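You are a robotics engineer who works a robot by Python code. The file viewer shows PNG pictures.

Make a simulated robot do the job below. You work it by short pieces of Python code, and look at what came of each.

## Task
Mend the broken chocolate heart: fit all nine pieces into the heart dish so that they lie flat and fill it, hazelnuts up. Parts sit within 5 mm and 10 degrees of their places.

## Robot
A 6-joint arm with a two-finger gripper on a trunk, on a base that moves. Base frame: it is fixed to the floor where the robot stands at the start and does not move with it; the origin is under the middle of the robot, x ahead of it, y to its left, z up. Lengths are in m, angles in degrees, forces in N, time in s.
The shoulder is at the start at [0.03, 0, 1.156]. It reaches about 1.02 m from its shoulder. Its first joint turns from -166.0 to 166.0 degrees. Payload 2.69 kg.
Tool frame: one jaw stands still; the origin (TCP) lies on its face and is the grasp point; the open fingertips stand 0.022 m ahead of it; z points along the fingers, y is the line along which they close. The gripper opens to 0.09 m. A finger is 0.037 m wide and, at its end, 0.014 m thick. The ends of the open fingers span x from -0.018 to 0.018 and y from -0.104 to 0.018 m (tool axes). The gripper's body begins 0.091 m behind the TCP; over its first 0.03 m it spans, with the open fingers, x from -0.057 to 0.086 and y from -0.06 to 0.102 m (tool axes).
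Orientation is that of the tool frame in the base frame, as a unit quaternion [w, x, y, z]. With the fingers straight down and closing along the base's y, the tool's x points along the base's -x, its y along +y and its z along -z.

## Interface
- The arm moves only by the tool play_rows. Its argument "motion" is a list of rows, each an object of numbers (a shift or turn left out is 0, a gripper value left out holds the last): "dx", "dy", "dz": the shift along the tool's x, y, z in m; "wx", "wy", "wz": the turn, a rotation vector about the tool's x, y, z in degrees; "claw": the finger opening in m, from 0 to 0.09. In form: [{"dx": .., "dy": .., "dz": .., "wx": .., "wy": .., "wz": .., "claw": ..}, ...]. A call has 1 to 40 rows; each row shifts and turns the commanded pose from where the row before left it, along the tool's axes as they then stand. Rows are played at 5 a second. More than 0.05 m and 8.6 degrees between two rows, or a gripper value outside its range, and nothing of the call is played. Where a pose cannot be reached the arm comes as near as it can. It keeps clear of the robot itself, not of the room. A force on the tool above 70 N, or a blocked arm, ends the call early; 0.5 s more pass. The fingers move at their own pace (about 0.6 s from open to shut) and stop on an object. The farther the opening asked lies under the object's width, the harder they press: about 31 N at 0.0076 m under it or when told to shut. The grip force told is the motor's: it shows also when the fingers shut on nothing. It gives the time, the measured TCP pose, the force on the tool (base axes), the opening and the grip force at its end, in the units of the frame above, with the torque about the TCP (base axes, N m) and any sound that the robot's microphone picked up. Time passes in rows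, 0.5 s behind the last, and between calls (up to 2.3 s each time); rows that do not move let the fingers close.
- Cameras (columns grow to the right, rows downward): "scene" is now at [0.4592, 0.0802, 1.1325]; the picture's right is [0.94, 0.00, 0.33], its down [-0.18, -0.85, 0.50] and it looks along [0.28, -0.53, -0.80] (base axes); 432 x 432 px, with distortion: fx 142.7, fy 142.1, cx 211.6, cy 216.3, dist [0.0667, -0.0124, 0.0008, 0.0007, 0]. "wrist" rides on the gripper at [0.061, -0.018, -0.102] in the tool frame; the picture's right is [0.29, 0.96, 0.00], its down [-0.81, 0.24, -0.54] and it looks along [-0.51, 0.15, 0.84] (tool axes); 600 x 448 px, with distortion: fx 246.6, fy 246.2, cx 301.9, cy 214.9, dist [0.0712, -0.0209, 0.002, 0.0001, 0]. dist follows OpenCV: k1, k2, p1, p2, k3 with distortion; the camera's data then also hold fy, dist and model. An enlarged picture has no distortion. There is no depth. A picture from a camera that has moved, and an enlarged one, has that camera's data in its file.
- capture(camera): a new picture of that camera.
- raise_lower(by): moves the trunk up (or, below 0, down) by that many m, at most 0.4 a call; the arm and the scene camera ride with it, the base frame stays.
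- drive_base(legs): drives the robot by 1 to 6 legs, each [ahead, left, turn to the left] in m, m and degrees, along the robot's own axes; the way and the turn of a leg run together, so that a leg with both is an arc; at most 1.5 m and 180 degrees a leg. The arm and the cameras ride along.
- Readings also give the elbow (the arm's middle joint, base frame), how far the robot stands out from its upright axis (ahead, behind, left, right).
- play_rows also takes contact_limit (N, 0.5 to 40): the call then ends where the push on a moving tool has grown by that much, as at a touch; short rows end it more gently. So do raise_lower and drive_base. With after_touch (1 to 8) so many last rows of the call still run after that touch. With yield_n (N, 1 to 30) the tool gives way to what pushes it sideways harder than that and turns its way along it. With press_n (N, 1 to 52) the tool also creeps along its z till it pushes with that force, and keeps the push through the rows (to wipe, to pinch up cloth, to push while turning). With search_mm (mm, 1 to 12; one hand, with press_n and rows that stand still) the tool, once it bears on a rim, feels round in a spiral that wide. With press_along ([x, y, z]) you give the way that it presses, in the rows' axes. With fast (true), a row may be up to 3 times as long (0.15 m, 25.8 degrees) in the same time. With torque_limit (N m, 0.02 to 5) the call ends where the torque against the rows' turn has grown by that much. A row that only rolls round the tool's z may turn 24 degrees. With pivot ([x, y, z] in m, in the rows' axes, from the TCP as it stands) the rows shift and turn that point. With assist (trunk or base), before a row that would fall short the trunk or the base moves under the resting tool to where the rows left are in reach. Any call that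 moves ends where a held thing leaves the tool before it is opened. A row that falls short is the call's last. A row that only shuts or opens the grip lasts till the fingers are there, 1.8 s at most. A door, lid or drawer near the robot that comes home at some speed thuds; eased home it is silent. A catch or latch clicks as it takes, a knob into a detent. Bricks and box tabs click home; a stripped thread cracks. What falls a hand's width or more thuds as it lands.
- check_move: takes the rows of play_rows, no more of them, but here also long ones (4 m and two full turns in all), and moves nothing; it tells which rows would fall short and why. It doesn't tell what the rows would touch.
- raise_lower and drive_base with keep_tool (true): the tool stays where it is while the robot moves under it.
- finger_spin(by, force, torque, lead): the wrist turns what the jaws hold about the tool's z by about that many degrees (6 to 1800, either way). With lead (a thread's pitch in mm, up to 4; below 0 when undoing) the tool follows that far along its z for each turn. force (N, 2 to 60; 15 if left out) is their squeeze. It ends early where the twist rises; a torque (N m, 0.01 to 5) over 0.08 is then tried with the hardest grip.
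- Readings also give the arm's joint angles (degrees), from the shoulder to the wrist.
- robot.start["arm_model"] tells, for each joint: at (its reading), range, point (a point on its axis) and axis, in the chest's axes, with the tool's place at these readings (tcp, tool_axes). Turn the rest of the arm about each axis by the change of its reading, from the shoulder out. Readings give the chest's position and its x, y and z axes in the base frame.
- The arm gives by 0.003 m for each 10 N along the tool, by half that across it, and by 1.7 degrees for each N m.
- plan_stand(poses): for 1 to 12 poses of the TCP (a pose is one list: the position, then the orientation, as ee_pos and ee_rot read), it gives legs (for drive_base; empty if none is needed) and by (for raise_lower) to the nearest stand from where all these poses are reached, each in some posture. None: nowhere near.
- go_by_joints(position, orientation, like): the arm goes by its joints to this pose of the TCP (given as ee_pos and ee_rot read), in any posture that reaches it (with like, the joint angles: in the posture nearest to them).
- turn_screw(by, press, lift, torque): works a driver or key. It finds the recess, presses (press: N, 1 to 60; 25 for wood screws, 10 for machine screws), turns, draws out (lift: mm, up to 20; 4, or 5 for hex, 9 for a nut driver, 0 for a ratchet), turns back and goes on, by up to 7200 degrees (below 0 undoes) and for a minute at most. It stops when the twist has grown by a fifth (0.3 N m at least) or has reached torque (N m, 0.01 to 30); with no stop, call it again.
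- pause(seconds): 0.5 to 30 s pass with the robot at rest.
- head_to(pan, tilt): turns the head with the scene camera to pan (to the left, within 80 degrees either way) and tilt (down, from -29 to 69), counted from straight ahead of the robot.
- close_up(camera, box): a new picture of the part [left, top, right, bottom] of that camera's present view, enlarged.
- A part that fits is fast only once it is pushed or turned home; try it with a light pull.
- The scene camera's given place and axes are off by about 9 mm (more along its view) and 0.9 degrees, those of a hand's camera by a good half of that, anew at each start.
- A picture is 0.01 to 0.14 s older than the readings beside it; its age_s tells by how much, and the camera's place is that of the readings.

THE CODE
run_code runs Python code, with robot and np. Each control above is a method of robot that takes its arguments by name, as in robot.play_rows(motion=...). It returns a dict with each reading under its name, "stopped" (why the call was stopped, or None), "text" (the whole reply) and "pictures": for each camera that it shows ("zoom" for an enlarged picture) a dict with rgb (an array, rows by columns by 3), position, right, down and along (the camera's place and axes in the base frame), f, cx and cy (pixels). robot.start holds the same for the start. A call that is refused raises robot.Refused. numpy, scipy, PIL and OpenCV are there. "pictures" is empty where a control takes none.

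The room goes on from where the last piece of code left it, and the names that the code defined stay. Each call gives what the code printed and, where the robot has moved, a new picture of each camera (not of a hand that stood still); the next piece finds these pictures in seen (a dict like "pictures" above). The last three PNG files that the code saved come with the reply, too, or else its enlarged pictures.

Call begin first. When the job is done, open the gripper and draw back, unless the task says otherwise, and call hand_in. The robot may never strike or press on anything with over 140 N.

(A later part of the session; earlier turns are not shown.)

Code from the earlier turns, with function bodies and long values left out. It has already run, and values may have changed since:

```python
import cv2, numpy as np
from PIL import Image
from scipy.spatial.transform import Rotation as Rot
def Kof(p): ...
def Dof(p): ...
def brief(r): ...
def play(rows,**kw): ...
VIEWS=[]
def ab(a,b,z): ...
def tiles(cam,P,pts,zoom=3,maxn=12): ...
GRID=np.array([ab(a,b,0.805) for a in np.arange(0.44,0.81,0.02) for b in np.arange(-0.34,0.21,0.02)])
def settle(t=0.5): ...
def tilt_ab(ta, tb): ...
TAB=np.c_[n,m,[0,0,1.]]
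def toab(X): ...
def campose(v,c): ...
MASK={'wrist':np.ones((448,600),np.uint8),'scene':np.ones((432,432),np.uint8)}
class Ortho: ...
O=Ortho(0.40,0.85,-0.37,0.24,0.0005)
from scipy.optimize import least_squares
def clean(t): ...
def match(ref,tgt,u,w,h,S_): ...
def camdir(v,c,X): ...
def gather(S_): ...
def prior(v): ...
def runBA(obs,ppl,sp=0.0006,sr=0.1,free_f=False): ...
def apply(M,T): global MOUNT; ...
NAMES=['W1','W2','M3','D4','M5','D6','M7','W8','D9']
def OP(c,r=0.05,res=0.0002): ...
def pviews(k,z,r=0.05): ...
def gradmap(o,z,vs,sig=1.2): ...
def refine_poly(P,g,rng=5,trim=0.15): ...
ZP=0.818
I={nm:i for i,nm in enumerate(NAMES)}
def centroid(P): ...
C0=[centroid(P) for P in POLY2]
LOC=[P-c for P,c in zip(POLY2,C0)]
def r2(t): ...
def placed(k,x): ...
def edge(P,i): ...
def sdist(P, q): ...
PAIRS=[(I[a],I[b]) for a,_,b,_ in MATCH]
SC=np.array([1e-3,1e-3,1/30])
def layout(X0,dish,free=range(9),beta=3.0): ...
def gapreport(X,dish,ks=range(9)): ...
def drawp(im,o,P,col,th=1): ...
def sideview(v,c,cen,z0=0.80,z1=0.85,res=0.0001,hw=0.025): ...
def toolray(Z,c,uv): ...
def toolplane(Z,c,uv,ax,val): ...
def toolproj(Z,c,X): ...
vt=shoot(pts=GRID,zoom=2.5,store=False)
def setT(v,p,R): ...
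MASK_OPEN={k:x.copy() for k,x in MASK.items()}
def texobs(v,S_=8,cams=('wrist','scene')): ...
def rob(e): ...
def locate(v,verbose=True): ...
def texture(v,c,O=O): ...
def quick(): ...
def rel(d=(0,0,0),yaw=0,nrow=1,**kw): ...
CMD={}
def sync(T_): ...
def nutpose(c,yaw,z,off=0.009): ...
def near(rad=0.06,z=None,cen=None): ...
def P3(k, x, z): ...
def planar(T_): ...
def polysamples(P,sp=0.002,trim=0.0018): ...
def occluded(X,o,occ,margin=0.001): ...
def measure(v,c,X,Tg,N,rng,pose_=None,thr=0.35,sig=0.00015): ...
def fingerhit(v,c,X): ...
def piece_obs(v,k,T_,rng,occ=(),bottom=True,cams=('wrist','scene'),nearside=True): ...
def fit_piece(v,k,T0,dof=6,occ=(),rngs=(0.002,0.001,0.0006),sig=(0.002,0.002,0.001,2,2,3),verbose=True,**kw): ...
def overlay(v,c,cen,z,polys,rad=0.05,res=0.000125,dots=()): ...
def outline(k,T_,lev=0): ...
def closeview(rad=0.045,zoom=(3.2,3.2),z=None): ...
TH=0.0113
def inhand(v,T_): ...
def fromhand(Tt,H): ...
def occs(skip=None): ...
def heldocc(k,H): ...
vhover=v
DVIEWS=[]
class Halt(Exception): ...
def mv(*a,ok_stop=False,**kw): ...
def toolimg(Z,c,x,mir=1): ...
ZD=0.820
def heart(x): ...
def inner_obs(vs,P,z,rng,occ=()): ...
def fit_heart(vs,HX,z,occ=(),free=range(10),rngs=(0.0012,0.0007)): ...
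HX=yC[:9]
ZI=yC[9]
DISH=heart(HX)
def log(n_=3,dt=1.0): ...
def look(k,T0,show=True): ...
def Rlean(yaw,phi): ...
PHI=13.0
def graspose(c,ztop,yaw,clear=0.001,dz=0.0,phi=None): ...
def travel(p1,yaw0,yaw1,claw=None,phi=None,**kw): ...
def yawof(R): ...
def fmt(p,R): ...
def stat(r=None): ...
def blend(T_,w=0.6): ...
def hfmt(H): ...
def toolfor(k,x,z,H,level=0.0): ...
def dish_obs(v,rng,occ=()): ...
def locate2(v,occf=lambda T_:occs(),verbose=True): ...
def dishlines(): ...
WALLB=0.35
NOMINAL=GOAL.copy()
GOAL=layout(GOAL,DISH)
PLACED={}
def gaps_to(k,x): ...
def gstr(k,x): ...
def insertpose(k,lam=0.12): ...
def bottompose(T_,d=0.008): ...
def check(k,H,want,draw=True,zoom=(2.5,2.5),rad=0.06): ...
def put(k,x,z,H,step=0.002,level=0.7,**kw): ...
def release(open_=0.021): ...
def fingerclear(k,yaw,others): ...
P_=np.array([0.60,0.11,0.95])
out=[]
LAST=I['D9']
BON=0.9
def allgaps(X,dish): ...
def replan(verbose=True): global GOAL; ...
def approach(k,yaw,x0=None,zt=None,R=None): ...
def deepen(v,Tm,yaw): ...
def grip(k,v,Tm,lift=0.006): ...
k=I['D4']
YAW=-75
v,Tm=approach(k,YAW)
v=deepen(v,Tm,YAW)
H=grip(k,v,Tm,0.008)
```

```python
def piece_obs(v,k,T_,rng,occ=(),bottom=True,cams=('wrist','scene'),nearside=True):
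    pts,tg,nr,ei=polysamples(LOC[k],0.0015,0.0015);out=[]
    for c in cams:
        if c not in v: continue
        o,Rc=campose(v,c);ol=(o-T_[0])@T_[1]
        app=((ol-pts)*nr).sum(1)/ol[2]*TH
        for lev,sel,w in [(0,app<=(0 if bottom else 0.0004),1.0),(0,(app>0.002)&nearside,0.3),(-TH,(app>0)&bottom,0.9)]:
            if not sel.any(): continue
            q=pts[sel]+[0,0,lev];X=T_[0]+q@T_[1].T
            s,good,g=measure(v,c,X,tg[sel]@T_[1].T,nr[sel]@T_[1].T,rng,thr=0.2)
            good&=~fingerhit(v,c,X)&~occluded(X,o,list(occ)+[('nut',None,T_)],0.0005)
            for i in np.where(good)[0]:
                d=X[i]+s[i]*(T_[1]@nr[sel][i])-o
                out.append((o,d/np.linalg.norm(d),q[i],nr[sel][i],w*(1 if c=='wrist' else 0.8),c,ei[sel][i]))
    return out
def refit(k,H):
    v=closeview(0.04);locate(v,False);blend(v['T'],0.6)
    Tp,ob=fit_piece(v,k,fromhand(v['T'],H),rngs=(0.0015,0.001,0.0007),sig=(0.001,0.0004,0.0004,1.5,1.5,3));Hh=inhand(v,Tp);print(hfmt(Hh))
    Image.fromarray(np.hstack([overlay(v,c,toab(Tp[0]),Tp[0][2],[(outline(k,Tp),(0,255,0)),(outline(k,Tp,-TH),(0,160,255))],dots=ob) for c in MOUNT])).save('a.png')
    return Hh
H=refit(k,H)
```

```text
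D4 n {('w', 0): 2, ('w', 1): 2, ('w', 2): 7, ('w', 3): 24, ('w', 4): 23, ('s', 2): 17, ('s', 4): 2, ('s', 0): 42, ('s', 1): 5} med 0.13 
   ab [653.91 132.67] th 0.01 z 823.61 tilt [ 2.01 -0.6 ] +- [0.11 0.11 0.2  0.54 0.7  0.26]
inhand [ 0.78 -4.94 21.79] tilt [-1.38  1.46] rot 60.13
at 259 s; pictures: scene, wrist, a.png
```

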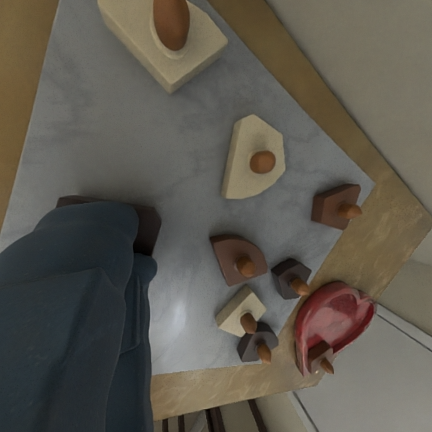

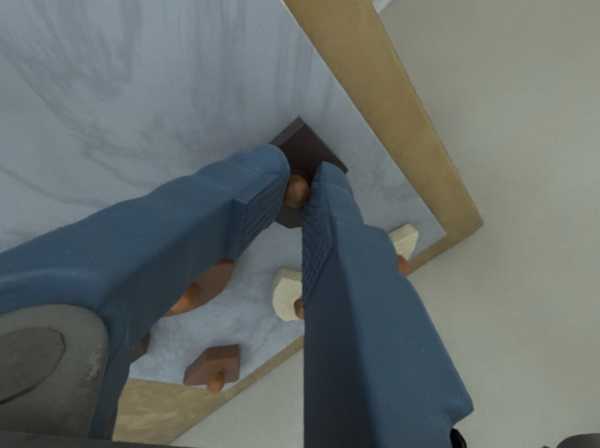

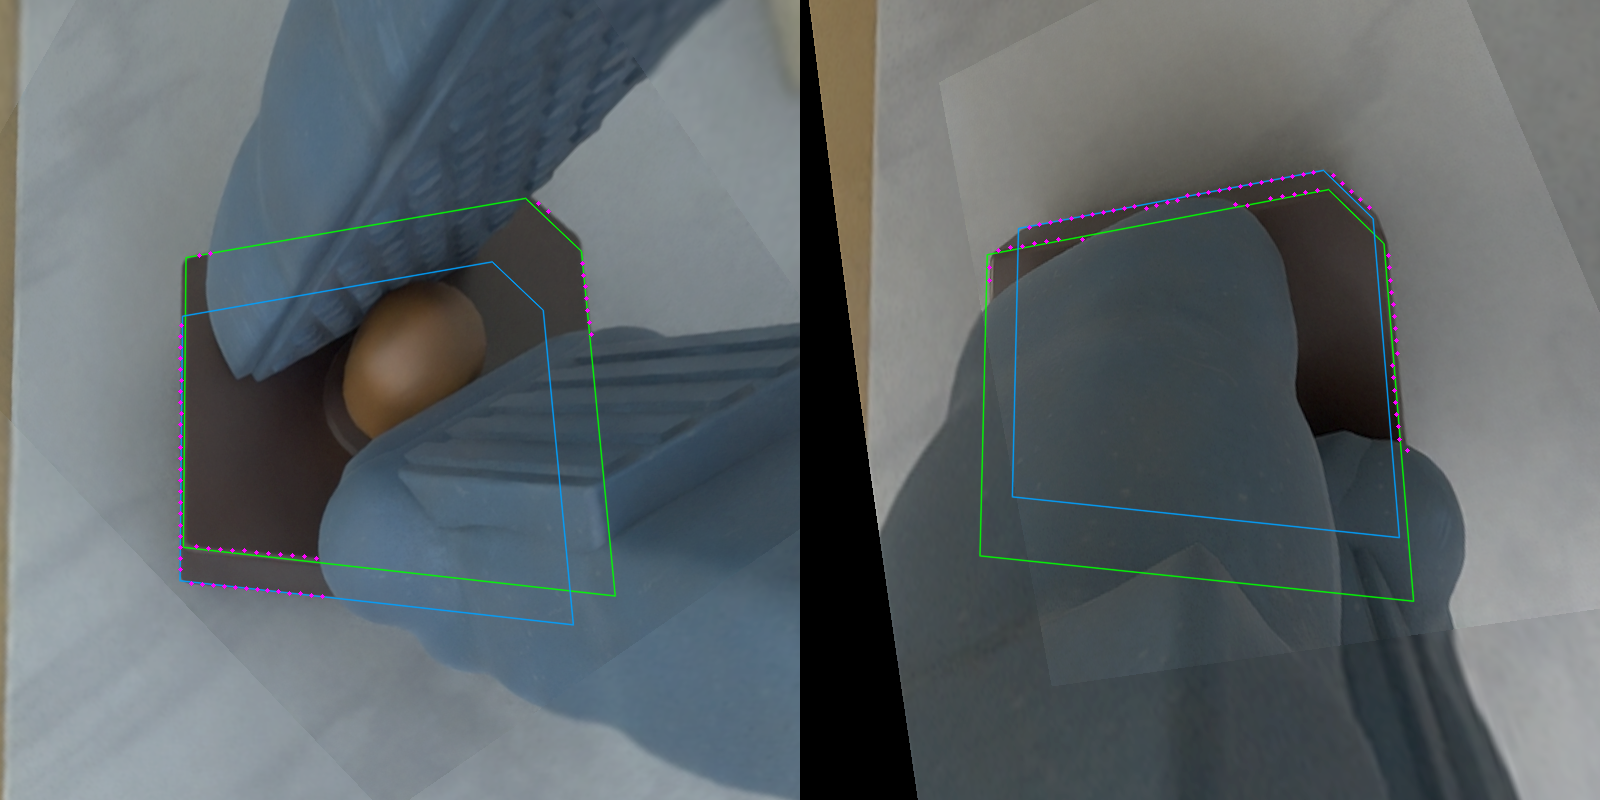

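```python
CV=[]
for pos,yw in [((0.60,0.125),-75),((0.56,0.125),-140),((0.56,0.125),-20),((0.57,0.125),40),((0.60,0.125),100)]:
    r=travel(ab(pos[0],pos[1],0.848),CMD['yaw'],yw,step=0.015);stat(r)
    pts=np.array([q for q in GRID if np.linalg.norm((q-CMD['p'])[:2])<0.17])
    u=quick()
    for c in MOUNT: u[c+'_t']=tiles(c,u[c],pts,2.0,maxn=4)
    locate(u);CV.append(u)
    if r['width']<0.012: raise Halt('slip')
```

```text
t 260.4 [599.24 126.7  848.6 ] yaw -75.05 lean [-12.75  -0.2 ] F [-0.8, -0.4, 0.1] w 0.0129 19.5 q6 55.1 stop False
loc n Counter({'scene': 88, 'wrist': 22}) med 0.2 d [ 0.39 -0.9  -0.07] [-0.06 -0.05 -0.01] -> [599.51 125.43 847.4 ] yaw -75.15 lean [-13.14  -0.18]
t 263.4 [560.61 125.8  847.8 ] yaw -140.11 lean [-12.57  -0.04] F [0.8, -0.7, -0.2] w 0.0129 18.7 q6 173.2 stop False
loc n Counter({'wrist': 98, 'scene': 65}) med 0.25 d [-0.16 -0.35  0.12] [-0.02 -0.12 -0.02] -> [560.13 125.73 847.98] yaw -140.19 lean [-12.78   0.03]
t 267.6 [560.72 125.   847.  ] yaw -20.32 lean [-13.11  -0.22] F [-0.7, 0.1, 0.0] w 0.0129 19.3 q6 -15.0 stop False
loc n Counter({'scene': 59, 'wrist': 28}) med 0.24 d [ 0.04  0.26 -0.53] [-0.02 -0.03  0.02] -> [560.73 125.51 847.59] yaw -20.23 lean [-13.06  -0.23]
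t 270.9 [569.38 127.06 848.4 ] yaw 39.51 lean [-13.    -0.15] F [0.4, -0.1, -0.6] w 0.0129 19.2 q6 -56.2 stop False
loc n Counter({'wrist': 33, 'scene': 7}) med 0.1 d [ 0.26 -0.93 -0.28] [-0.    0.03  0.02] -> [569.74 126.94 848.33] yaw 39.56 lean [-12.98  -0.12]
t 273.3 [600.56 127.98 848.9 ] yaw 100.14 lean [-13.05   0.15] F [0.4, -0.2, -0.7] w 0.0129 19.8 q6 -99.4 stop False
loc n Counter({'wrist': 44, 'scene': 22}) med 0.23 d [-0.33 -0.18 -0.47] [-0.15  0.06  0.  ] -> [599.84 127.46 847.66] yaw 99.89 lean [-13.1    0.23]
at 274 s; pictures: scene, wrist, 635_zoom.png, 636_zoom.png, 637_zoom.png
```

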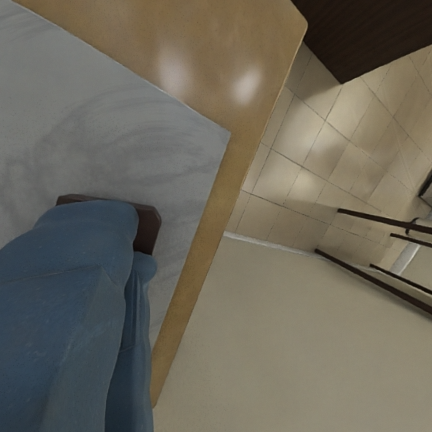

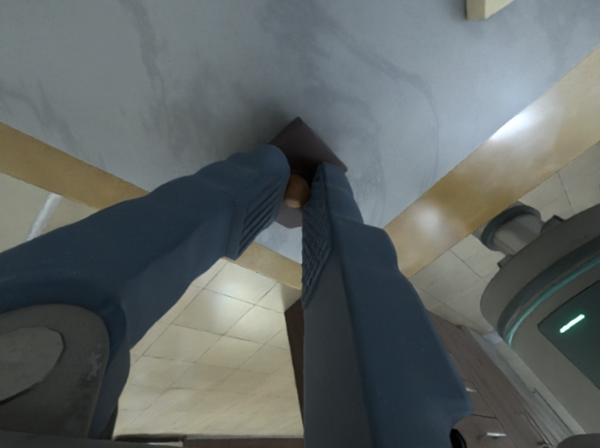

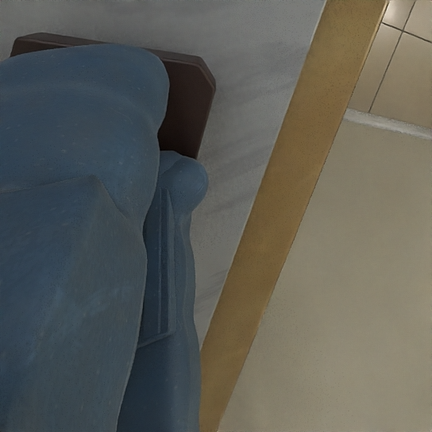

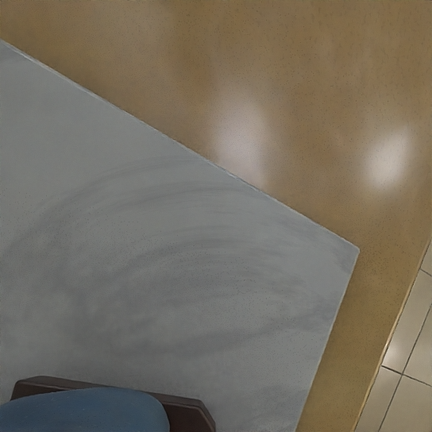

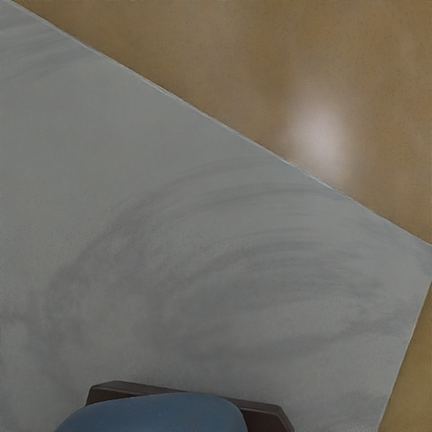

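```python
for u in VIEWS: u['open']=True
MASK_CL={c:MASK[c].copy() for c in MASK}
VIEWS_S=list(VIEWS);VIEWS=VIEWS_S+CV+DVIEWS+[vt,vhover]
def alltex():
    global MASK
    T_={}
    for i,u in enumerate(VIEWS):
        MASK=MASK_OPEN if u.get('open') else MASK_CL
        for c in MOUNT: T_[(i,c)]=texture(u,c)
    MASK=MASK_CL;return T_
oldM=dict(MOUNT)
TEX=alltex();obs,ppl=gather(4);print(len(obs),len(ppl))
M,T,zt,zb=runBA(obs,ppl,sp=0.0004,sr=0.06,free_f=True)
M,T,zt,zb=runBA(obs,ppl,sp=0.0004,sr=0.06)
```

```text
2794 263
median err mm 0.16926396026995227 cost 1342.206786930707
mount w [-3.4561 -1.555   0.1871] [ 0.0681 -0.3321  0.2001] +- [0.1307 0.1328 0.6167]
mount s [-1.097  -5.9545  4.7676] [-0.3399  0.0316 -0.1429] +- [0.1158 0.1238 0.618 ]
z 0.7999020829155127 0.8068101858747951 0.0006332499827487206 f [0.0008 0.0013]
[[-0.3  -0.17 -0.15  0.03 -0.04  0.02]
 [ 0.1   0.45  0.17 -0.07 -0.01  0.  ]
 [ 0.37 -0.07  0.03  0.03  0.03  0.  ]
 [-0.1   0.14  0.31 -0.02 -0.01 -0.03]
 [ 0.22  0.34 -0.5  -0.    0.06  0.01]
 [-0.05  0.5   0.25  0.01 -0.   -0.01]
 [ 0.27 -0.37  0.28  0.01  0.01  0.03]
 [ 0.1   0.01  0.14  0.04  0.03 -0.03]
 [ 0.03  0.11 -0.02  0.03 -0.04 -0.04]
 [-0.22  0.11 -0.23 -0.   -0.04 -0.01]
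 [ 0.19 -0.12  0.09 -0.06 -0.07  0.01]
 [ 0.01 -0.75 -0.04 -0.04 -0.04  0.04]
 [-0.18 -0.08  0.06 -0.01 -0.08 -0.02]
 [-0.05  0.47 -0.46  0.   -0.06  0.05]
 [ 0.   -0.75 -0.53  0.02  0.03  0.01]
 [-0.36 -0.01 -0.53 -0.05  0.04 -0.04]
 [ 0.21 -0.38  0.88  0.02  0.03  0.  ]
 [-0.32  0.02  0.53 -0.02  0.05 -0.02]
 [ 0.22  0.19 -0.35  0.1  -0.   -0.03]
 [ 0.15 -0.06 -0.26 -0.02 -0.02  0.06]
 [-0.3   0.42  0.32 -0.02  0.01 -0.01]]
median err mm 0.17208691485133254 cost 1352.334847547589
mount w [-3.5449 -1.5665  0.3913] [ 0.0688 -0.3265  0.1987] +- [0.1255 0.1325 0.6155]
mount s [-1.1802 -6.1157  5.0016] [-0.3349  0.0281 -0.1437] +- [0.1148 0.1194 0.6157]
z 0.7997977272784166 0.8066990232123581 0.0006330578714420189 f [0. 0.]
[[-0.25 -0.16 -0.18  0.03 -0.04  0.02]
 [ 0.1   0.43  0.16 -0.06 -0.02  0.01]
 [ 0.4  -0.05  0.05  0.02  0.04 -0.01]
 [-0.1   0.17  0.26 -0.03 -0.02 -0.04]
 [ 0.23  0.33 -0.49 -0.01  0.06  0.  ]
 [-0.06  0.48  0.23  0.01 -0.01 -0.01]
 [ 0.26 -0.39  0.27  0.01 -0.    0.04]
 [ 0.08 -0.04  0.09  0.05  0.02 -0.03]
 [ 0.04  0.13 -0.03  0.04 -0.04 -0.03]
 [-0.2   0.13 -0.24 -0.01 -0.03 -0.01]
 [ 0.2  -0.11  0.08 -0.06 -0.07  0.01]
 [ 0.01 -0.7  -0.06 -0.05 -0.06  0.05]
 [-0.16 -0.07  0.05 -0.   -0.08 -0.02]
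 [-0.07  0.49 -0.46  0.01 -0.06  0.06]
 [-0.01 -0.76 -0.51  0.01  0.03  0.  ]
 [-0.34 -0.02 -0.5  -0.05  0.02 -0.04]
 [ 0.19 -0.38  0.92  0.    0.02  0.  ]
 [-0.29  0.01  0.54 -0.03  0.05 -0.02]
 [ 0.17  0.15 -0.26  0.09  0.   -0.03]
 [ 0.12 -0.06 -0.26 -0.01 -0.01  0.06]
 [-0.33  0.41  0.36 -0.03  0.02 -0.02]]
at 274 s; pictures: none, as the robot has not moved
```

```python
apply(M,T);ZB,ZT=zb,zt
for c in MOUNT:
    res_=[]
    for u in VIEWS[:11:2]+CV:
        for Tl in u[c+'_t'][:2]:
            h,w=Tl['rgb'].shape[:2];xx,yy=np.meshgrid((np.arange(w)-Tl['cx'])/Tl['f'],(np.arange(h)-Tl['cy'])/Tl['f'])
            uv=cv2.projectPoints(np.stack([xx,yy,np.ones_like(xx)],-1).reshape(-1,3)[::1],np.zeros(3),np.zeros(3),Kof(u[c]),Dof(u[c]))[0].reshape(h,w,2).astype(np.float32)
            A=cv2.remap(cv2.cvtColor(u[c]['rgb'],cv2.COLOR_RGB2GRAY),uv[...,0],uv[...,1],cv2.INTER_CUBIC,borderMode=cv2.BORDER_REPLICATE).astype(np.float32)
            B=cv2.GaussianBlur(cv2.cvtColor(Tl['rgb'],cv2.COLOR_RGB2GRAY).astype(np.float32),(0,0),1.5)
            try:
                cc,Wm=cv2.findTransformECC(A[20:-20,20:-20],B[20:-20,20:-20],np.eye(2,3,dtype=np.float32),cv2.MOTION_TRANSLATION,(3,50,1e-6),None,3);res_.append([Tl['f']/u[c]['f'],Wm[0,2],Wm[1,2]])
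            except Exception as ex: pass
    print(c,np.round(np.array(res_).T,2))
TEX=alltex()
acc=np.zeros((O.H,O.W));wt=np.zeros_like(acc);Xg=O.grid(ZB)
for (i,c),t in TEX.items():
    tx,mk=clean(t);d=Xg-campose(VIEWS[i],c)[0];D_=np.linalg.norm(d,axis=-1)
    w=mk*np.minimum(VIEWS[i][c]['f']/D_*np.abs(d[...,2])/D_,900)**3*(1 if i<11 else 0.3)
    acc+=t[0]*w;wt+=w
MAP=((cv2.GaussianBlur((acc/np.maximum(wt,1e-9)).astype(np.float32),(0,0),0.7)*(wt>0)).astype(np.float32),(wt>0).astype(np.float32))
yC=fit_heart(DVIEWS+DVIEWS+[VIEWS[i] for i in (2,3,4,9)],HX,ZI,[(kd,LOC[6],P3(6,[0.60074,-0.26704,np.radians(43.54)],ZD)) for kd in('body','nut')])
print(np.round((heart(yC[:9])-DISH).mean(0)*1e3,2))
```

```text
wrist [[3.01 3.01 3.01 3.04 3.01 3.07 3.01 3.04 3.02 3.09 3.   3.01 2.02 2.02 2.02 2.02 2.02 2.02 2.02 2.02 2.02 2.06]
 [0.7  0.71 0.7  0.86 0.69 0.66 0.85 0.85 0.91 1.01 0.75 0.89 0.51 0.36 0.4  0.25 0.42 0.23 0.48 0.22 0.32 0.43]
 [1.13 0.95 1.21 1.04 1.09 0.99 0.93 0.72 0.76 0.92 0.95 0.74 0.5  0.58 0.48 0.91 0.48 0.6  0.55 0.55 0.4  0.57]]
scene [[3.04 3.05 3.04 3.07 3.06 3.09 3.04 3.07 3.12 3.09 3.05 3.05 2.08 2.11 2.06 2.06 2.08 2.06 2.09 2.1  2.11 2.1 ]
 [0.67 0.73 1.11 0.68 0.81 0.99 0.6  0.76 1.07 0.9  0.76 0.69 0.57 0.41 0.4  0.41 0.38 0.31 0.5  0.19 0.37 0.4 ]
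 [0.87 0.5  0.95 0.84 0.62 0.18 0.79 0.63 0.53 0.82 0.89 0.93 0.35 0.21 0.21 0.22 0.35 0.49 0.47 0.44 0.71 0.58]]
n 2084 med 0.15 [ 0.5968 -0.2249 -0.101   0.0358  0.0506 -0.7835  0.3142 -0.1072  0.0357  0.8148] near/far [-0.  0.]
  per edge [ 0.05 -0.05  0.05 -0.05 -0.05 -0.15 -0.24  0.05 -0.   -0.1   0.05 -0.1  -0.06 -0.01 -0.11 -0.    0.2   0.   -0.05 -0.1   0.    0.  ]
[0.06 0.06]
at 274 s; pictures: none, as the robot has not moved
```

```python
def sample(v,c,X,pose=None,usemask=True,full=True):
    o,R=pose if pose is not None else campose(v,c)
    C=(X-o)@R; z=np.maximum(C[...,2],1e-3); x=C[...,0]/z;y=C[...,1]/z
    P=v[c];k=Dof(P);r2_=x*x+y*y;rad=1+k[0]*r2_+k[1]*r2_*r2_
    u=(x*rad+2*k[2]*x*y+k[3]*(r2_+2*x*x))*P['f']+P['cx']-0.5;w=(y*rad+k[2]*(r2_+2*y*y)+2*k[3]*x*y)*P['fy']+P['cy']-0.5
    u=u.astype(np.float32);w=w.astype(np.float32)
    H_,Wd=P['rgb'].shape[:2]
    inside=(C[...,2]>0.01)&(r2_<4)&(u>0)&(u<Wd-1)&(w>0)&(w<H_-1)
    out=cv2.remap(P['rgb'],u,w,cv2.INTER_CUBIC);best=np.zeros(x.shape)
    for T_ in v.get(c+'_t',[]):
        uu=(x*T_['f']+T_['cx']-0.5).astype(np.float32);ww=(y*T_['f']+T_['cy']-0.5).astype(np.float32)
        h,wd=T_['rgb'].shape[:2]
        d=np.minimum(np.minimum(uu,wd-1-uu),np.minimum(ww,h-1-ww))
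        d=np.where((d>1)&(C[...,2]>0.01),d+T_['f'],0);k_=d>best
        if k_.any(): out[k_]=cv2.remap(T_['rgb'],uu,ww,cv2.INTER_LINEAR)[k_];best[k_]=d[k_]
    valid=(best>0)|(inside&full)
    mk=MASK_OPEN[c] if v.get('w',0)>0.05 else MASK[c]
    if usemask: valid&=~((cv2.remap(mk,u,w,cv2.INTER_NEAREST)==0)&inside)
    out[~valid]=0
    return out,valid
TEX=alltex();obs,ppl=gather(4);print(len(obs),len(ppl))
import io,contextlib
with contextlib.redirect_stdout(io.StringIO()) as f_: M,T,zt,zb=runBA(obs,ppl,sp=0.0004,sr=0.06)
print('\n'.join(f_.getvalue().split('\n')[:4]))
apply(M,T);ZB,ZT=zb,zt
TEX=alltex()
acc=np.zeros((O.H,O.W));wt=np.zeros_like(acc);Xg=O.grid(ZB)
for (i,c),t in TEX.items():
    tx,mk=clean(t);d=Xg-campose(VIEWS[i],c)[0];D_=np.linalg.norm(d,axis=-1)
    w=mk*np.minimum(VIEWS[i][c]['f']/D_*np.abs(d[...,2])/D_,900)**3*(1 if i<11 else 0.3)
    acc+=t[0]*w;wt+=w
MAP=((cv2.GaussianBlur((acc/np.maximum(wt,1e-9)).astype(np.float32),(0,0),0.7)*(wt>0)).astype(np.float32),(wt>0).astype(np.float32))
yC=fit_heart(DVIEWS+DVIEWS+[VIEWS[i] for i in (2,3,4,9)],HX,ZI,[(kd,LOC[6],P3(6,[0.60074,-0.26704,np.radians(43.54)],ZD)) for kd in('body','nut')])
print(np.round((heart(yC[:9])-DISH).mean(0)*1e3,2));HX=yC[:9];ZI=yC[9];DISH=heart(HX);DT=(np.array([0,0,ZI]),TAB.copy())
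# silhouette offsets of the pieces against the viewing slope (gives true top and bottom heights)
rows=[]
for j in range(9):
    pts,tg,nr,ei=polysamples(LOC[j],0.002,0.002);T_=P3(j,np.r_[C0[j],0],ZP)
    for u in VIEWS_S:
        for c in MOUNT:
            o=campose(u,c)[0];ol=(o-T_[0])@T_[1]
            if np.linalg.norm(ol[:2])/ol[2]>1.1: continue
            app=((ol-pts)*nr).sum(1)/ol[2];q=pts.copy();q[:,2]=np.where(app>0,-TH,0);X=T_[0]+q@T_[1].T
            s,good,g_=measure(u,c,X,tg@T_[1].T,nr@T_[1].T,0.001,thr=0.3,sig=0.0002);good&=~fingerhit(u,c,X)&~occluded(X,o,[('nut',None,T_)])
            rows+=[(j,e,a_,s_,c=='wrist') for e,a_,s_ in zip(ei[good],app[good],s[good])]
rows=np.array(rows)
for nm,js in [('white',[0,1,7]),('milk',[2,4,6]),('dark',[3,5,8])]:
    print(nm,[(lo,np.round(np.median(rows[np.isin(rows[:,0],js)&(rows[:,2]>lo)&(rows[:,2]<=hi),3])*1e3,2).item()) for lo,hi in [(-1.1,-0.6),(-0.6,-0.3),(-0.3,-0.1),(-0.1,0),(0,0.1),(0.1,0.3),(0.3,0.6),(0.6,1.1)]])
```

```text
2779 265
median err mm 0.16944983297910152 cost 1299.0430160502472
mount w [-3.5144 -1.7447  0.6587] [ 0.0914 -0.3356  0.1962] +- [0.1252 0.1323 0.6158]
mount s [-1.0914 -6.0297  5.3677] [-0.2958 -0.0069 -0.1523] +- [0.1146 0.1192 0.6159]
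z 0.7997090511482985 0.8066318922915595 0.0006333455345522667 f [-0.  0.]
n 2087 med 0.1 [ 0.5967 -0.2248 -0.1013  0.0356  0.0507 -0.7828  0.3137 -0.1072  0.0358  0.8144] near/far [-0.01  0.  ]
  per edge [ 0.    0.04 -0.   -0.01  0.   -0.01 -0.1   0.05  0.05 -0.1   0.01 -0.09 -0.13  0.05  0.05 -0.05  0.   -0.05 -0.04 -0.1  -0.04  0.05]
[0.   0.08]
white [(-1.1, 0.15), (-0.6, -0.0), (-0.3, -0.0), (-0.1, 0.05), (0, -0.05), (0.1, -0.2), (0.3, -0.4), (0.6, -0.83)]
milk [(-1.1, 0.15), (-0.6, -0.05), (-0.3, 0.05), (-0.1, 0.1), (0, -0.05), (0.1, 0.05), (0.3, -0.25), (0.6, -0.45)]
dark [(-1.1, -0.05), (-0.6, -0.05), (-0.3, 0.1), (-0.1, 0.15), (0, 0.15), (0.1, 0.25), (0.3, -0.0), (0.6, -0.2)]
at 274 s; pictures: none, as the robot has not moved
```

```python
TH=0.0109
def polish(j):
    P=LOC[j];pts,tg,nr,ei=polysamples(P,0.0015,0.0015);T_=P3(j,np.r_[C0[j],0],ZP);S_=[]
    for u in VIEWS_S:
        for c in MOUNT:
            o=campose(u,c)[0];ol=(o-T_[0])@T_[1]
            if np.linalg.norm(ol[:2])/ol[2]>0.9: continue
            app=((ol-pts)*nr).sum(1)/ol[2];q=pts.copy();q[:,2]=np.where(app>0,-TH,0);X=T_[0]+q@T_[1].T
            s,good,g_=measure(u,c,X,tg@T_[1].T,nr@T_[1].T,0.001,thr=0.3,sig=0.0002);good&=~fingerhit(u,c,X)&~occluded(X,o,[('nut',None,T_)])
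            S_+=[(i,s[i],1.0 if app[i]<0.1 else 0.4) for i in np.where(good)[0]]
    S_=np.array(S_);ii=S_[:,0].astype(int);q=pts[ii,:2]+S_[:,1:2]*nr[ii,:2];e_=ei[ii];N=len(P)
    def err(y):
        Q=P+y.reshape(-1,2);a=Q[e_];e=Q[(e_+1)%N]-a;w=q-a;return (e[:,0]*w[:,1]-e[:,1]*w[:,0])/np.linalg.norm(e,axis=1)
    s=least_squares(lambda y:np.r_[rob(err(y)/0.00015)*S_[:,2]*0.5,y/0.0004],np.zeros(2*N),x_scale=1e-3)
    print(NAMES[j],len(S_),np.round(np.median(np.abs(err(s.x)))*1e3,2),np.round(np.linalg.norm(s.x.reshape(-1,2),axis=1)*1e3,2));return P+s.x.reshape(-1,2)
LOC=[polish(j) for j in range(9)]
NOMINAL_PL=PLACED;PLACED={};BON=0;WALLB=0;NOMINAL=layout(NOMINAL,DISH);gapreport(NOMINAL,DISH);PLACED=NOMINAL_PL;BON=0.9;WALLB=0.35
k=I['D4'];sync(CV[-1]['T']);H=refit(k,H)
```

```text
W1 426 0.11 [0.51 0.1  0.27 0.21 0.51 0.46 0.14]
W2 1237 0.09 [0.22 0.24 0.24 0.47 0.24 0.2  0.24 0.5 ]
M3 1345 0.1 [0.35 0.28 0.11 0.25 0.28 0.18]
D4 1257 0.09 [0.12 0.13 0.19 0.65 0.69]
M5 1725 0.16 [0.16 0.13 0.19 0.13 0.1  0.25 0.37 0.22]
D6 1523 0.13 [0.42 0.5  0.47 0.14 0.16 1.06]
M7 1125 0.1 [0.35 0.63 0.24 0.07 0.21]
W8 1549 0.12 [0.18 0.06 0.29 0.23]
D9 1470 0.13 [0.42 0.4  0.72 0.15 0.19 0.36 0.37 0.47 0.27]
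{'M3-W2': 0.99, 'M3-D6': 0.97, 'M3-D4': 0.9, 'M3-W8': 1.03, 'D4-M7': 0.92, 'D4-M5': 1.14, 'W8-D9': 1.16, 'D6-W1': 1.17, 'W2-D6': 1.21, 'D4-W2': 1.18, 'M5-W2': 0.9, 'M3-M7': 1.27, 'W8-M7': 1.17, 'M3-D9': 1.11, 'D9-D6': 0.98, 'D9-W1': 1.08}
{'W1': 0.99, 'W2': 0.8, 'M3': 27.6, 'D4': 0.71, 'M5': 0.88, 'D6': 1.2, 'M7': 0.63, 'W8': 0.78, 'D9': 0.98}
D4 n {('w', 0): 2, ('w', 1): 5, ('w', 2): 8, ('w', 3): 24, ('w', 4): 23, ('s', 2): 16, ('s', 4): 3, ('s', 0): 30, ('s', 1): 5} med 0.1 
   ab [604.01 128.92] th 175.33 z 825.36 tilt [-1.15 -0.43] +- [0.11 0.08 0.17 0.41 0.73 0.22]
inhand [ 0.43 -4.39 22.39] tilt [0.11 1.25] rot 60.81
at 274 s; pictures: scene, wrist, a.png
```

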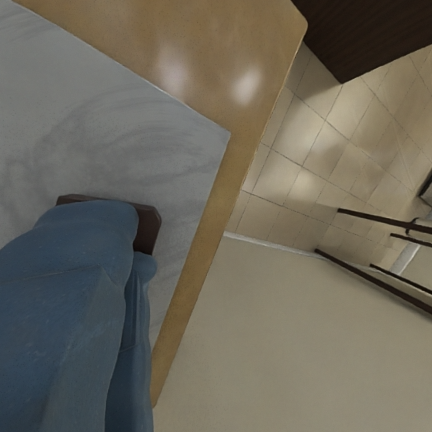

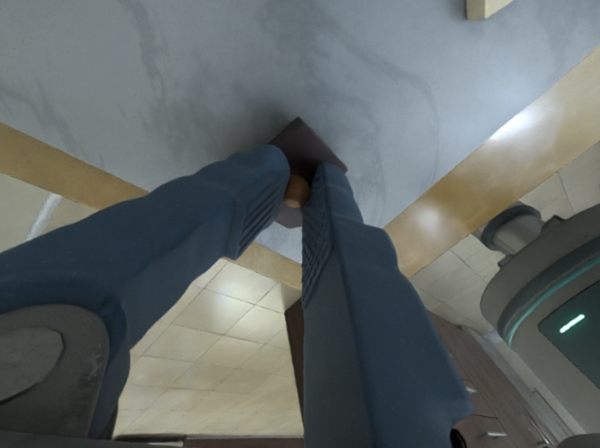

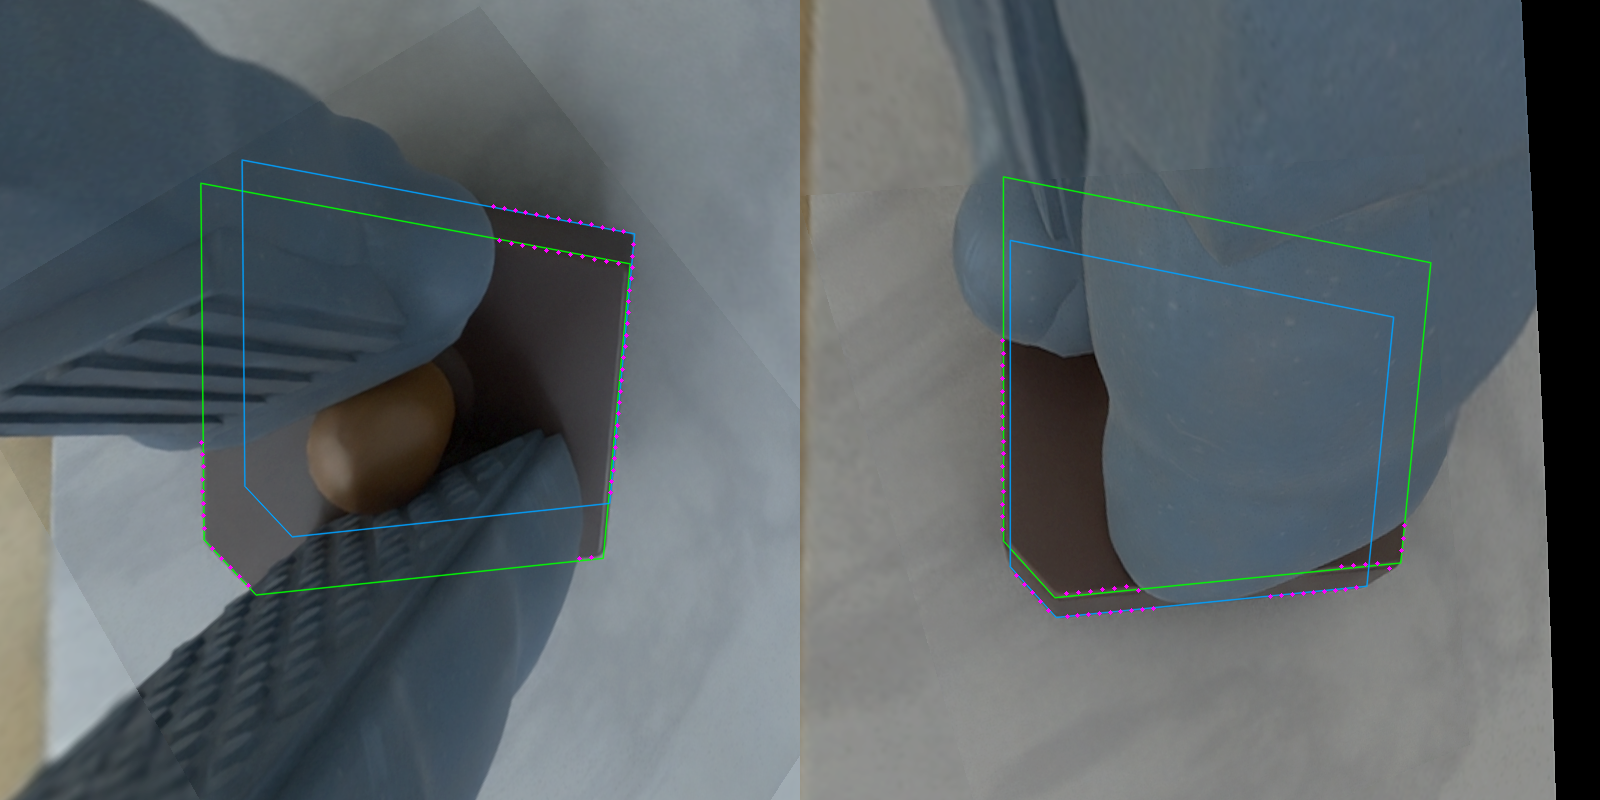

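```python
def carry(k,H,ytarget):
    """lift, carry to above the insertion pose"""
    xi=insertpose(k);pT,RT=toolfor(k,xi,0.860,H,0.7);y=yawof(RT);y+=360*round((ytarget-y)/360)
    p=CMD['p'].copy();p[2]=0.884;mv(p,step=0.008)
    r=travel(pT,CMD['yaw'],y,step=0.02,astep=7);stat(r)
    if r['width']<0.0118: raise Halt('slipping')
    return xi
def remeasure(v,js,occ_extra=(),verbose=True,rngs=(0.0009,0.0005)):
    for j in js:
        x0=planar(PLACED[j])[0]
        T_,ob=fit_piece(v,j,PLACED[j],dof=3,occ=occs(j)+list(occ_extra)+rimocc(),rngs=rngs,sig=(0.0006,0.0006,1,1,1,1.0),verbose=False)
        if len(ob)>=15:
            PLACED[j]=T_
            if verbose: print('  re',NAMES[j],np.round((planar(T_)[0]-x0)*[1e3,1e3,57.3],2),len(ob),len({b[6] for b in ob}),gstr(j,planar(T_)[0]))
def rimocc(): return [('rim',None,None)]
_occ=occluded
def occluded(X,o,occ,margin=0.001):
    bad=_occ(X,o,[x for x in occ if x[0]!='rim'],margin)
    if any(x[0]=='rim' for x in occ):
        t=(ZI-X[:,2])/(o[2]-X[:,2]);q=toab(X+(o-X)*t[:,None])[:,:2]
        bad|=(t>0)&(sdist(DISH,q)>-margin)
    return bad
replan()
xi=carry(k,H,-29)
v=closeview(0.07,(2.5,2.5),z=0.83);locate2(v,heldocc(k,H));blend(v['T'],0.5)
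remeasure(v,[I['M7']],[('body',LOC[k],fromhand(v['T'],H))]);replan();xi=insertpose(k);print('ins',(xi-GOAL[k])/SC,gstr(k,xi))
r=put(k,xi,0.835,H,step=0.004,contact_limit=3)
v,Tp,H,e=check(k,H,xi)
```

```text
{'M3-W2': 1.13, 'M3-D6': 1.0, 'M3-D4': 0.57, 'M3-W8': 1.67, 'D4-M7': 1.01, 'D4-M5': 1.02, 'W8-D9': 1.89, 'D6-W1': 1.18, 'W2-D6': 0.86, 'D4-W2': 1.43, 'M5-W2': 0.73, 'M3-M7': 1.45, 'W8-M7': 1.09, 'M3-D9': 1.52, 'D9-D6': 1.39, 'D9-W1': 1.65}
{'W1': 0.34, 'W2': 0.42, 'M3': 27.78, 'D4': 0.18, 'M5': 0.52, 'D6': 0.61, 'M7': -0.03, 'W8': 0.68, 'D9': 1.52}
off nominal {'W1': (1.1, -0.8), 'W2': (0.8, 0.2), 'M3': (1.0, 0.3), 'D4': (0.7, 0.2), 'M5': (0.5, 0.2), 'D6': (1.1, 0.3), 'M7': (1.0, 0.0), 'W8': (1.1, -0.2), 'D9': (0.6, -0.1)}
t 280.0 [ 561.29 -258.44  881.9 ] yaw -28.91 lean [-13.29  -0.01] F [-0.4, -0.1, -0.2] w 0.0129 19.2 q6 -31.1 stop False
loc2 tex 88 edges 197 med 0.11 vs tex [0.2  0.33 0.08] -> [ 561.21 -257.93  881.46] yaw -28.86 lean [-13.27   0.05]
  re M7 [ 0.15 -0.49 -0.25] 173 5 {'wall': -0.16}
{'M3-W2': 1.03, 'M3-D6': 1.0, 'M3-D4': 0.58, 'M3-W8': 1.74, 'D4-M7': 0.83, 'D4-M5': 0.94, 'W8-D9': 1.92, 'D6-W1': 1.22, 'W2-D6': 0.87, 'D4-W2': 1.27, 'M5-W2': 0.75, 'M3-M7': 1.38, 'W8-M7': 1.02, 'M3-D9': 1.53, 'D9-D6': 1.4, 'D9-W1': 1.68}
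{'W1': 0.37, 'W2': 0.37, 'M3': 27.68, 'D4': 0.21, 'M5': 0.45, 'D6': 0.63, 'M7': -0.16, 'W8': 0.72, 'D9': 1.53}
off nominal {'W1': (1.0, -0.7), 'W2': (0.8, 0.2), 'M3': (1.1, 0.4), 'D4': (1.0, 0.1), 'M5': (0.6, 0.3), 'D6': (1.1, 0.4), 'M7': (1.4, -0.2), 'W8': (1.3, -0.3), 'D9': (0.6, 0.1)}
ins [2.9776 0.4929 0.0231] {'wall': 2.58, 'M7': 2.61}
loc2 tex 75 edges 160 med 0.12 vs tex [ 0.36  0.24 -0.01] -> [ 562.04 -254.57  856.67] yaw -29.34 lean [-13.84   0.15]
  err mm [0.52 0.34] deg -0.34 top z 834.56 tilt [0.49 0.79] gaps {'wall': 3.03, 'M7': 2.84} | inhand [ 0.53 -4.75 22.05] tilt [-0.12  1.72] rot 60.80 131 cmd-true [-0.82 -0.72  0.77]
at 283 s; pictures: scene, wrist, a.png
```

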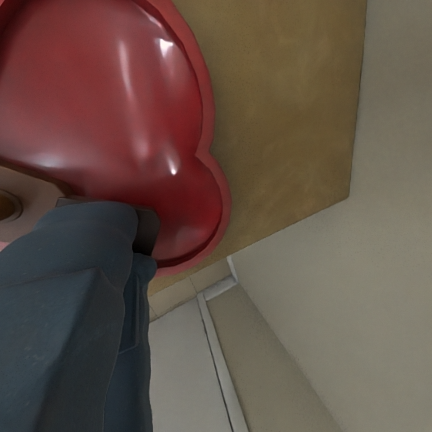

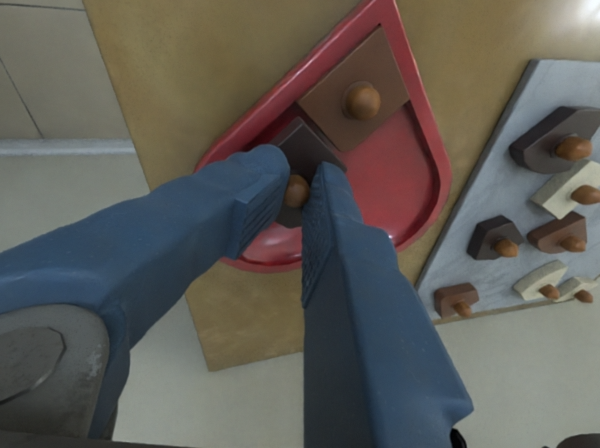

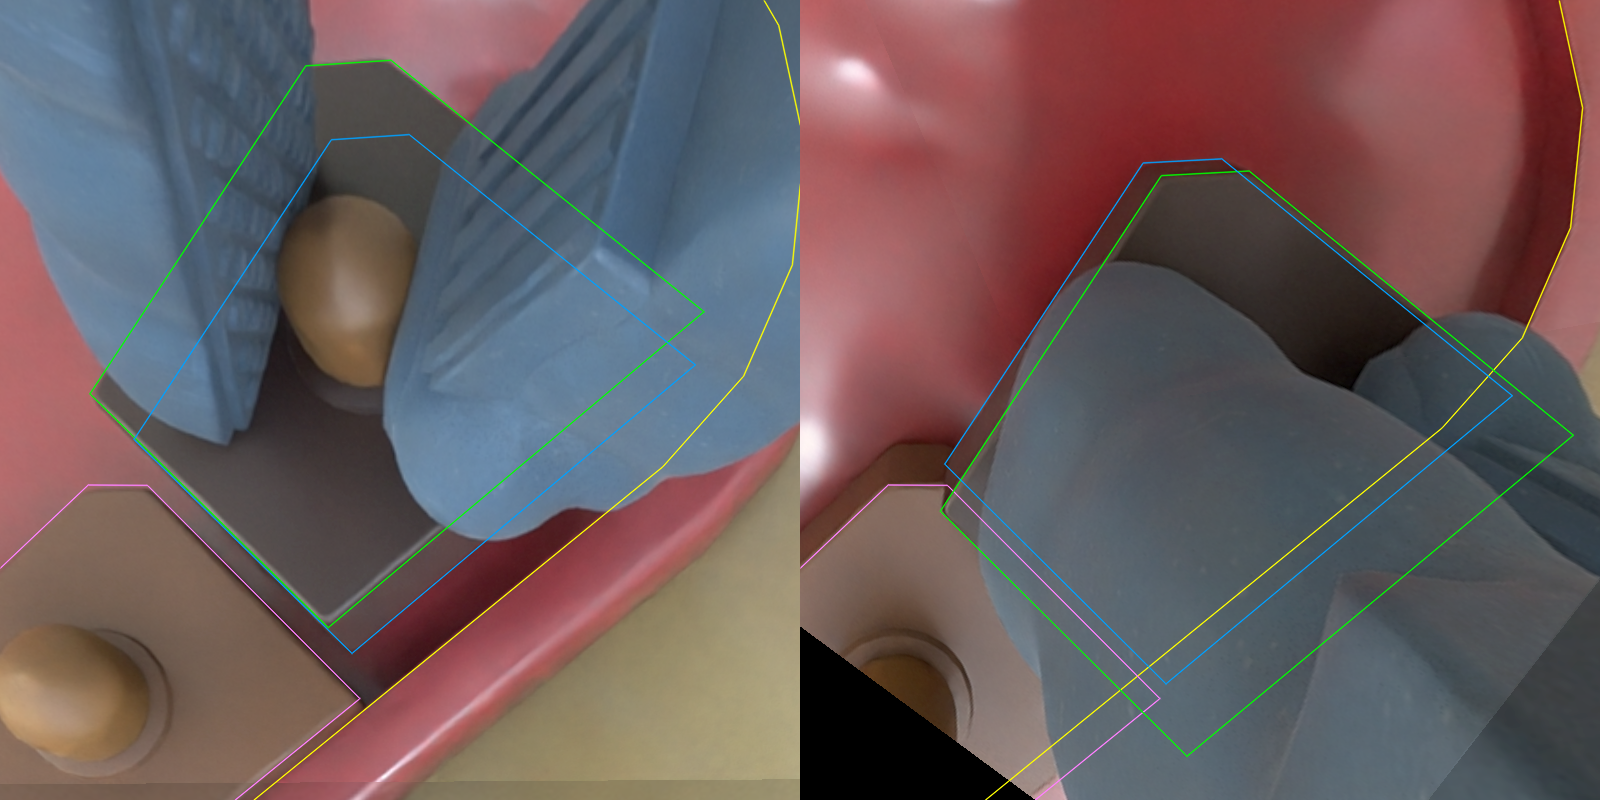

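```python
DEL=np.zeros(3);DC=ab(0.58,-0.225,0)
def locate2(v,occf=lambda T_:occs(),verbose=True,usepieces=False):
    global DEL
    p0,Ra=prior(v);locate(v,False);tob=v['texobs'];Tt=v['T']
    x=np.r_[Tt[0]-p0+[DEL[0],DEL[1],0],Rot.from_matrix(Tt[1]@Ra.T).as_rotvec(),DEL];mk=lambda x:(p0+x[:3],Rot.from_rotvec(x[3:6]).as_matrix()@Ra)
    setT(v,*mk(x))
    def hit(ob,x):
        if not ob: return np.zeros((0,3))
        mo=np.array([MOUNT[b[0]][0] for b in ob]);D=np.array([MOUNT[b[0]][1]@b[1] for b in ob]);X=np.array([b[2] for b in ob])
        p,R=mk(x);o=p+mo@R.T;d=D@R.T
        return o+d*((X[:,2]-o[:,2])/d[:,2])[:,None]-X
    XT=np.array([b[2] for b in tob]).reshape(-1,3)-DC
    def texe(x): return hit(tob,x)[:,:2]-x[6:8]-x[8]*np.c_[-XT[:,1],XT[:,0]]
    for rng in (0.0009,0.0005):
        eob=dish_obs(v,rng,occf(v['T']));N=np.array([b[3] for b in eob]).reshape(-1,3)
        s=least_squares(lambda x:np.r_[rob(texe(x).ravel()/0.0003)*0.6,rob((hit(eob,x)*N).sum(1)/0.00015)*0.6,(x[:3]-[x[6],x[7],0])/0.0005,x[3:6]/np.radians(0.08),(x[6:]-DEL)/[0.0002,0.0002,0.002]],x,x_scale=1e-3);x=s.x
        setT(v,*mk(x))
    v['eob']=eob;DEL=DEL+(x[6:]-DEL)*0.6
    if verbose:
        e=(hit(eob,x)*N).sum(1)*1e3
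        print('loc2 tex',len(tob),'edges',len(eob),'med',np.round(np.median(np.abs(e)),2) if len(e) else None,'dish off',np.round(-toab([x[6],x[7],0])[:2]*1e3,2),round(-np.degrees(x[8]),2),'->',fmt(*v['T']))
    return v['T']
locate2(v,heldocc(k,H));locate2(v,heldocc(k,H));remeasure(v,[I['M7']],[('body',LOC[k],fromhand(v['T'],H))]);replan()
blend(v['T'],0.5)
r=put(k,xi,0.8218,H,contact_limit=3);stat(r)
wdir=(DISH[0]-DISH[21]);wdir/=np.linalg.norm(wdir)
g7=gstr(k,GOAL[k])['M7'];xp=GOAL[k]+np.r_[wdir*(g7+0.7)*1e-3+np.array([-wdir[1],wdir[0]])*0,0]
inw=GOAL[I['M3'],:2]-GOAL[k,:2];inw-=wdir*(inw@wdir);inw/=np.linalg.norm(inw)
xp[:2]+=inw*0.0006;print(gstr(k,xp))
r=put(k,xp-np.r_[wdir*0.0012,0],0.8212,H,step=0.001)
v,Tp,H,e=check(k,H,xp)
```

```text
loc2 tex 75 edges 160 med 0.11 dish off [-0.29 -0.21] 0.05 -> [ 562.04 -254.54  856.64] yaw -29.32 lean [-13.85   0.1 ]
loc2 tex 75 edges 160 med 0.1 dish off [-0.33 -0.23] 0.06 -> [ 562.04 -254.53  856.65] yaw -29.32 lean [-13.84   0.09]
  re M7 [-0.01 -0.08  0.22] 137 5 {'wall': -0.27}
{'M3-W2': 1.02, 'M3-D6': 1.01, 'M3-D4': 0.57, 'M3-W8': 1.74, 'D4-M7': 0.85, 'D4-M5': 0.93, 'W8-D9': 1.94, 'D6-W1': 1.23, 'W2-D6': 0.87, 'D4-W2': 1.27, 'M5-W2': 0.75, 'M3-M7': 1.39, 'W8-M7': 1.08, 'M3-D9': 1.53, 'D9-D6': 1.41, 'D9-W1': 1.69}
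{'W1': 0.38, 'W2': 0.37, 'M3': 27.68, 'D4': 0.19, 'M5': 0.44, 'D6': 0.64, 'M7': -0.27, 'W8': 0.71, 'D9': 1.54}
off nominal {'W1': (1.0, -0.7), 'W2': (0.8, 0.3), 'M3': (1.1, 0.4), 'D4': (1.0, 0.2), 'M5': (0.6, 0.3), 'D6': (1.0, 0.4), 'M7': (1.5, -0.0), 'W8': (1.4, -0.3), 'D9': (0.6, 0.1)}
t 284.7 [ 562.57 -255.42  844.1 ] yaw -29.23 lean [-14.22  -0.33] F [-0.1, -0.4, -0.7] w 0.0129 19.5 q6 -33.8 stop False
{'wall': 0.79, 'M7': -0.62}
loc2 tex 68 edges 160 med 0.1 dish off [-0.27 -0.19] -0.05 -> [ 559.23 -254.75  843.8 ] yaw -29.24 lean [-14.23  -0.31]
  err mm [ 1.38 -0.81] deg -0.28 top z 821.76 tilt [-0.01  0.87] gaps {'wall': 1.25, 'M7': 1.02} | inhand [ 0.63 -4.75 21.94] tilt [-0.08  2.07] rot 60.74 123 cmd-true [-0.63 -0.17 -0.46]
at 286 s; pictures: scene, wrist, a.png
```

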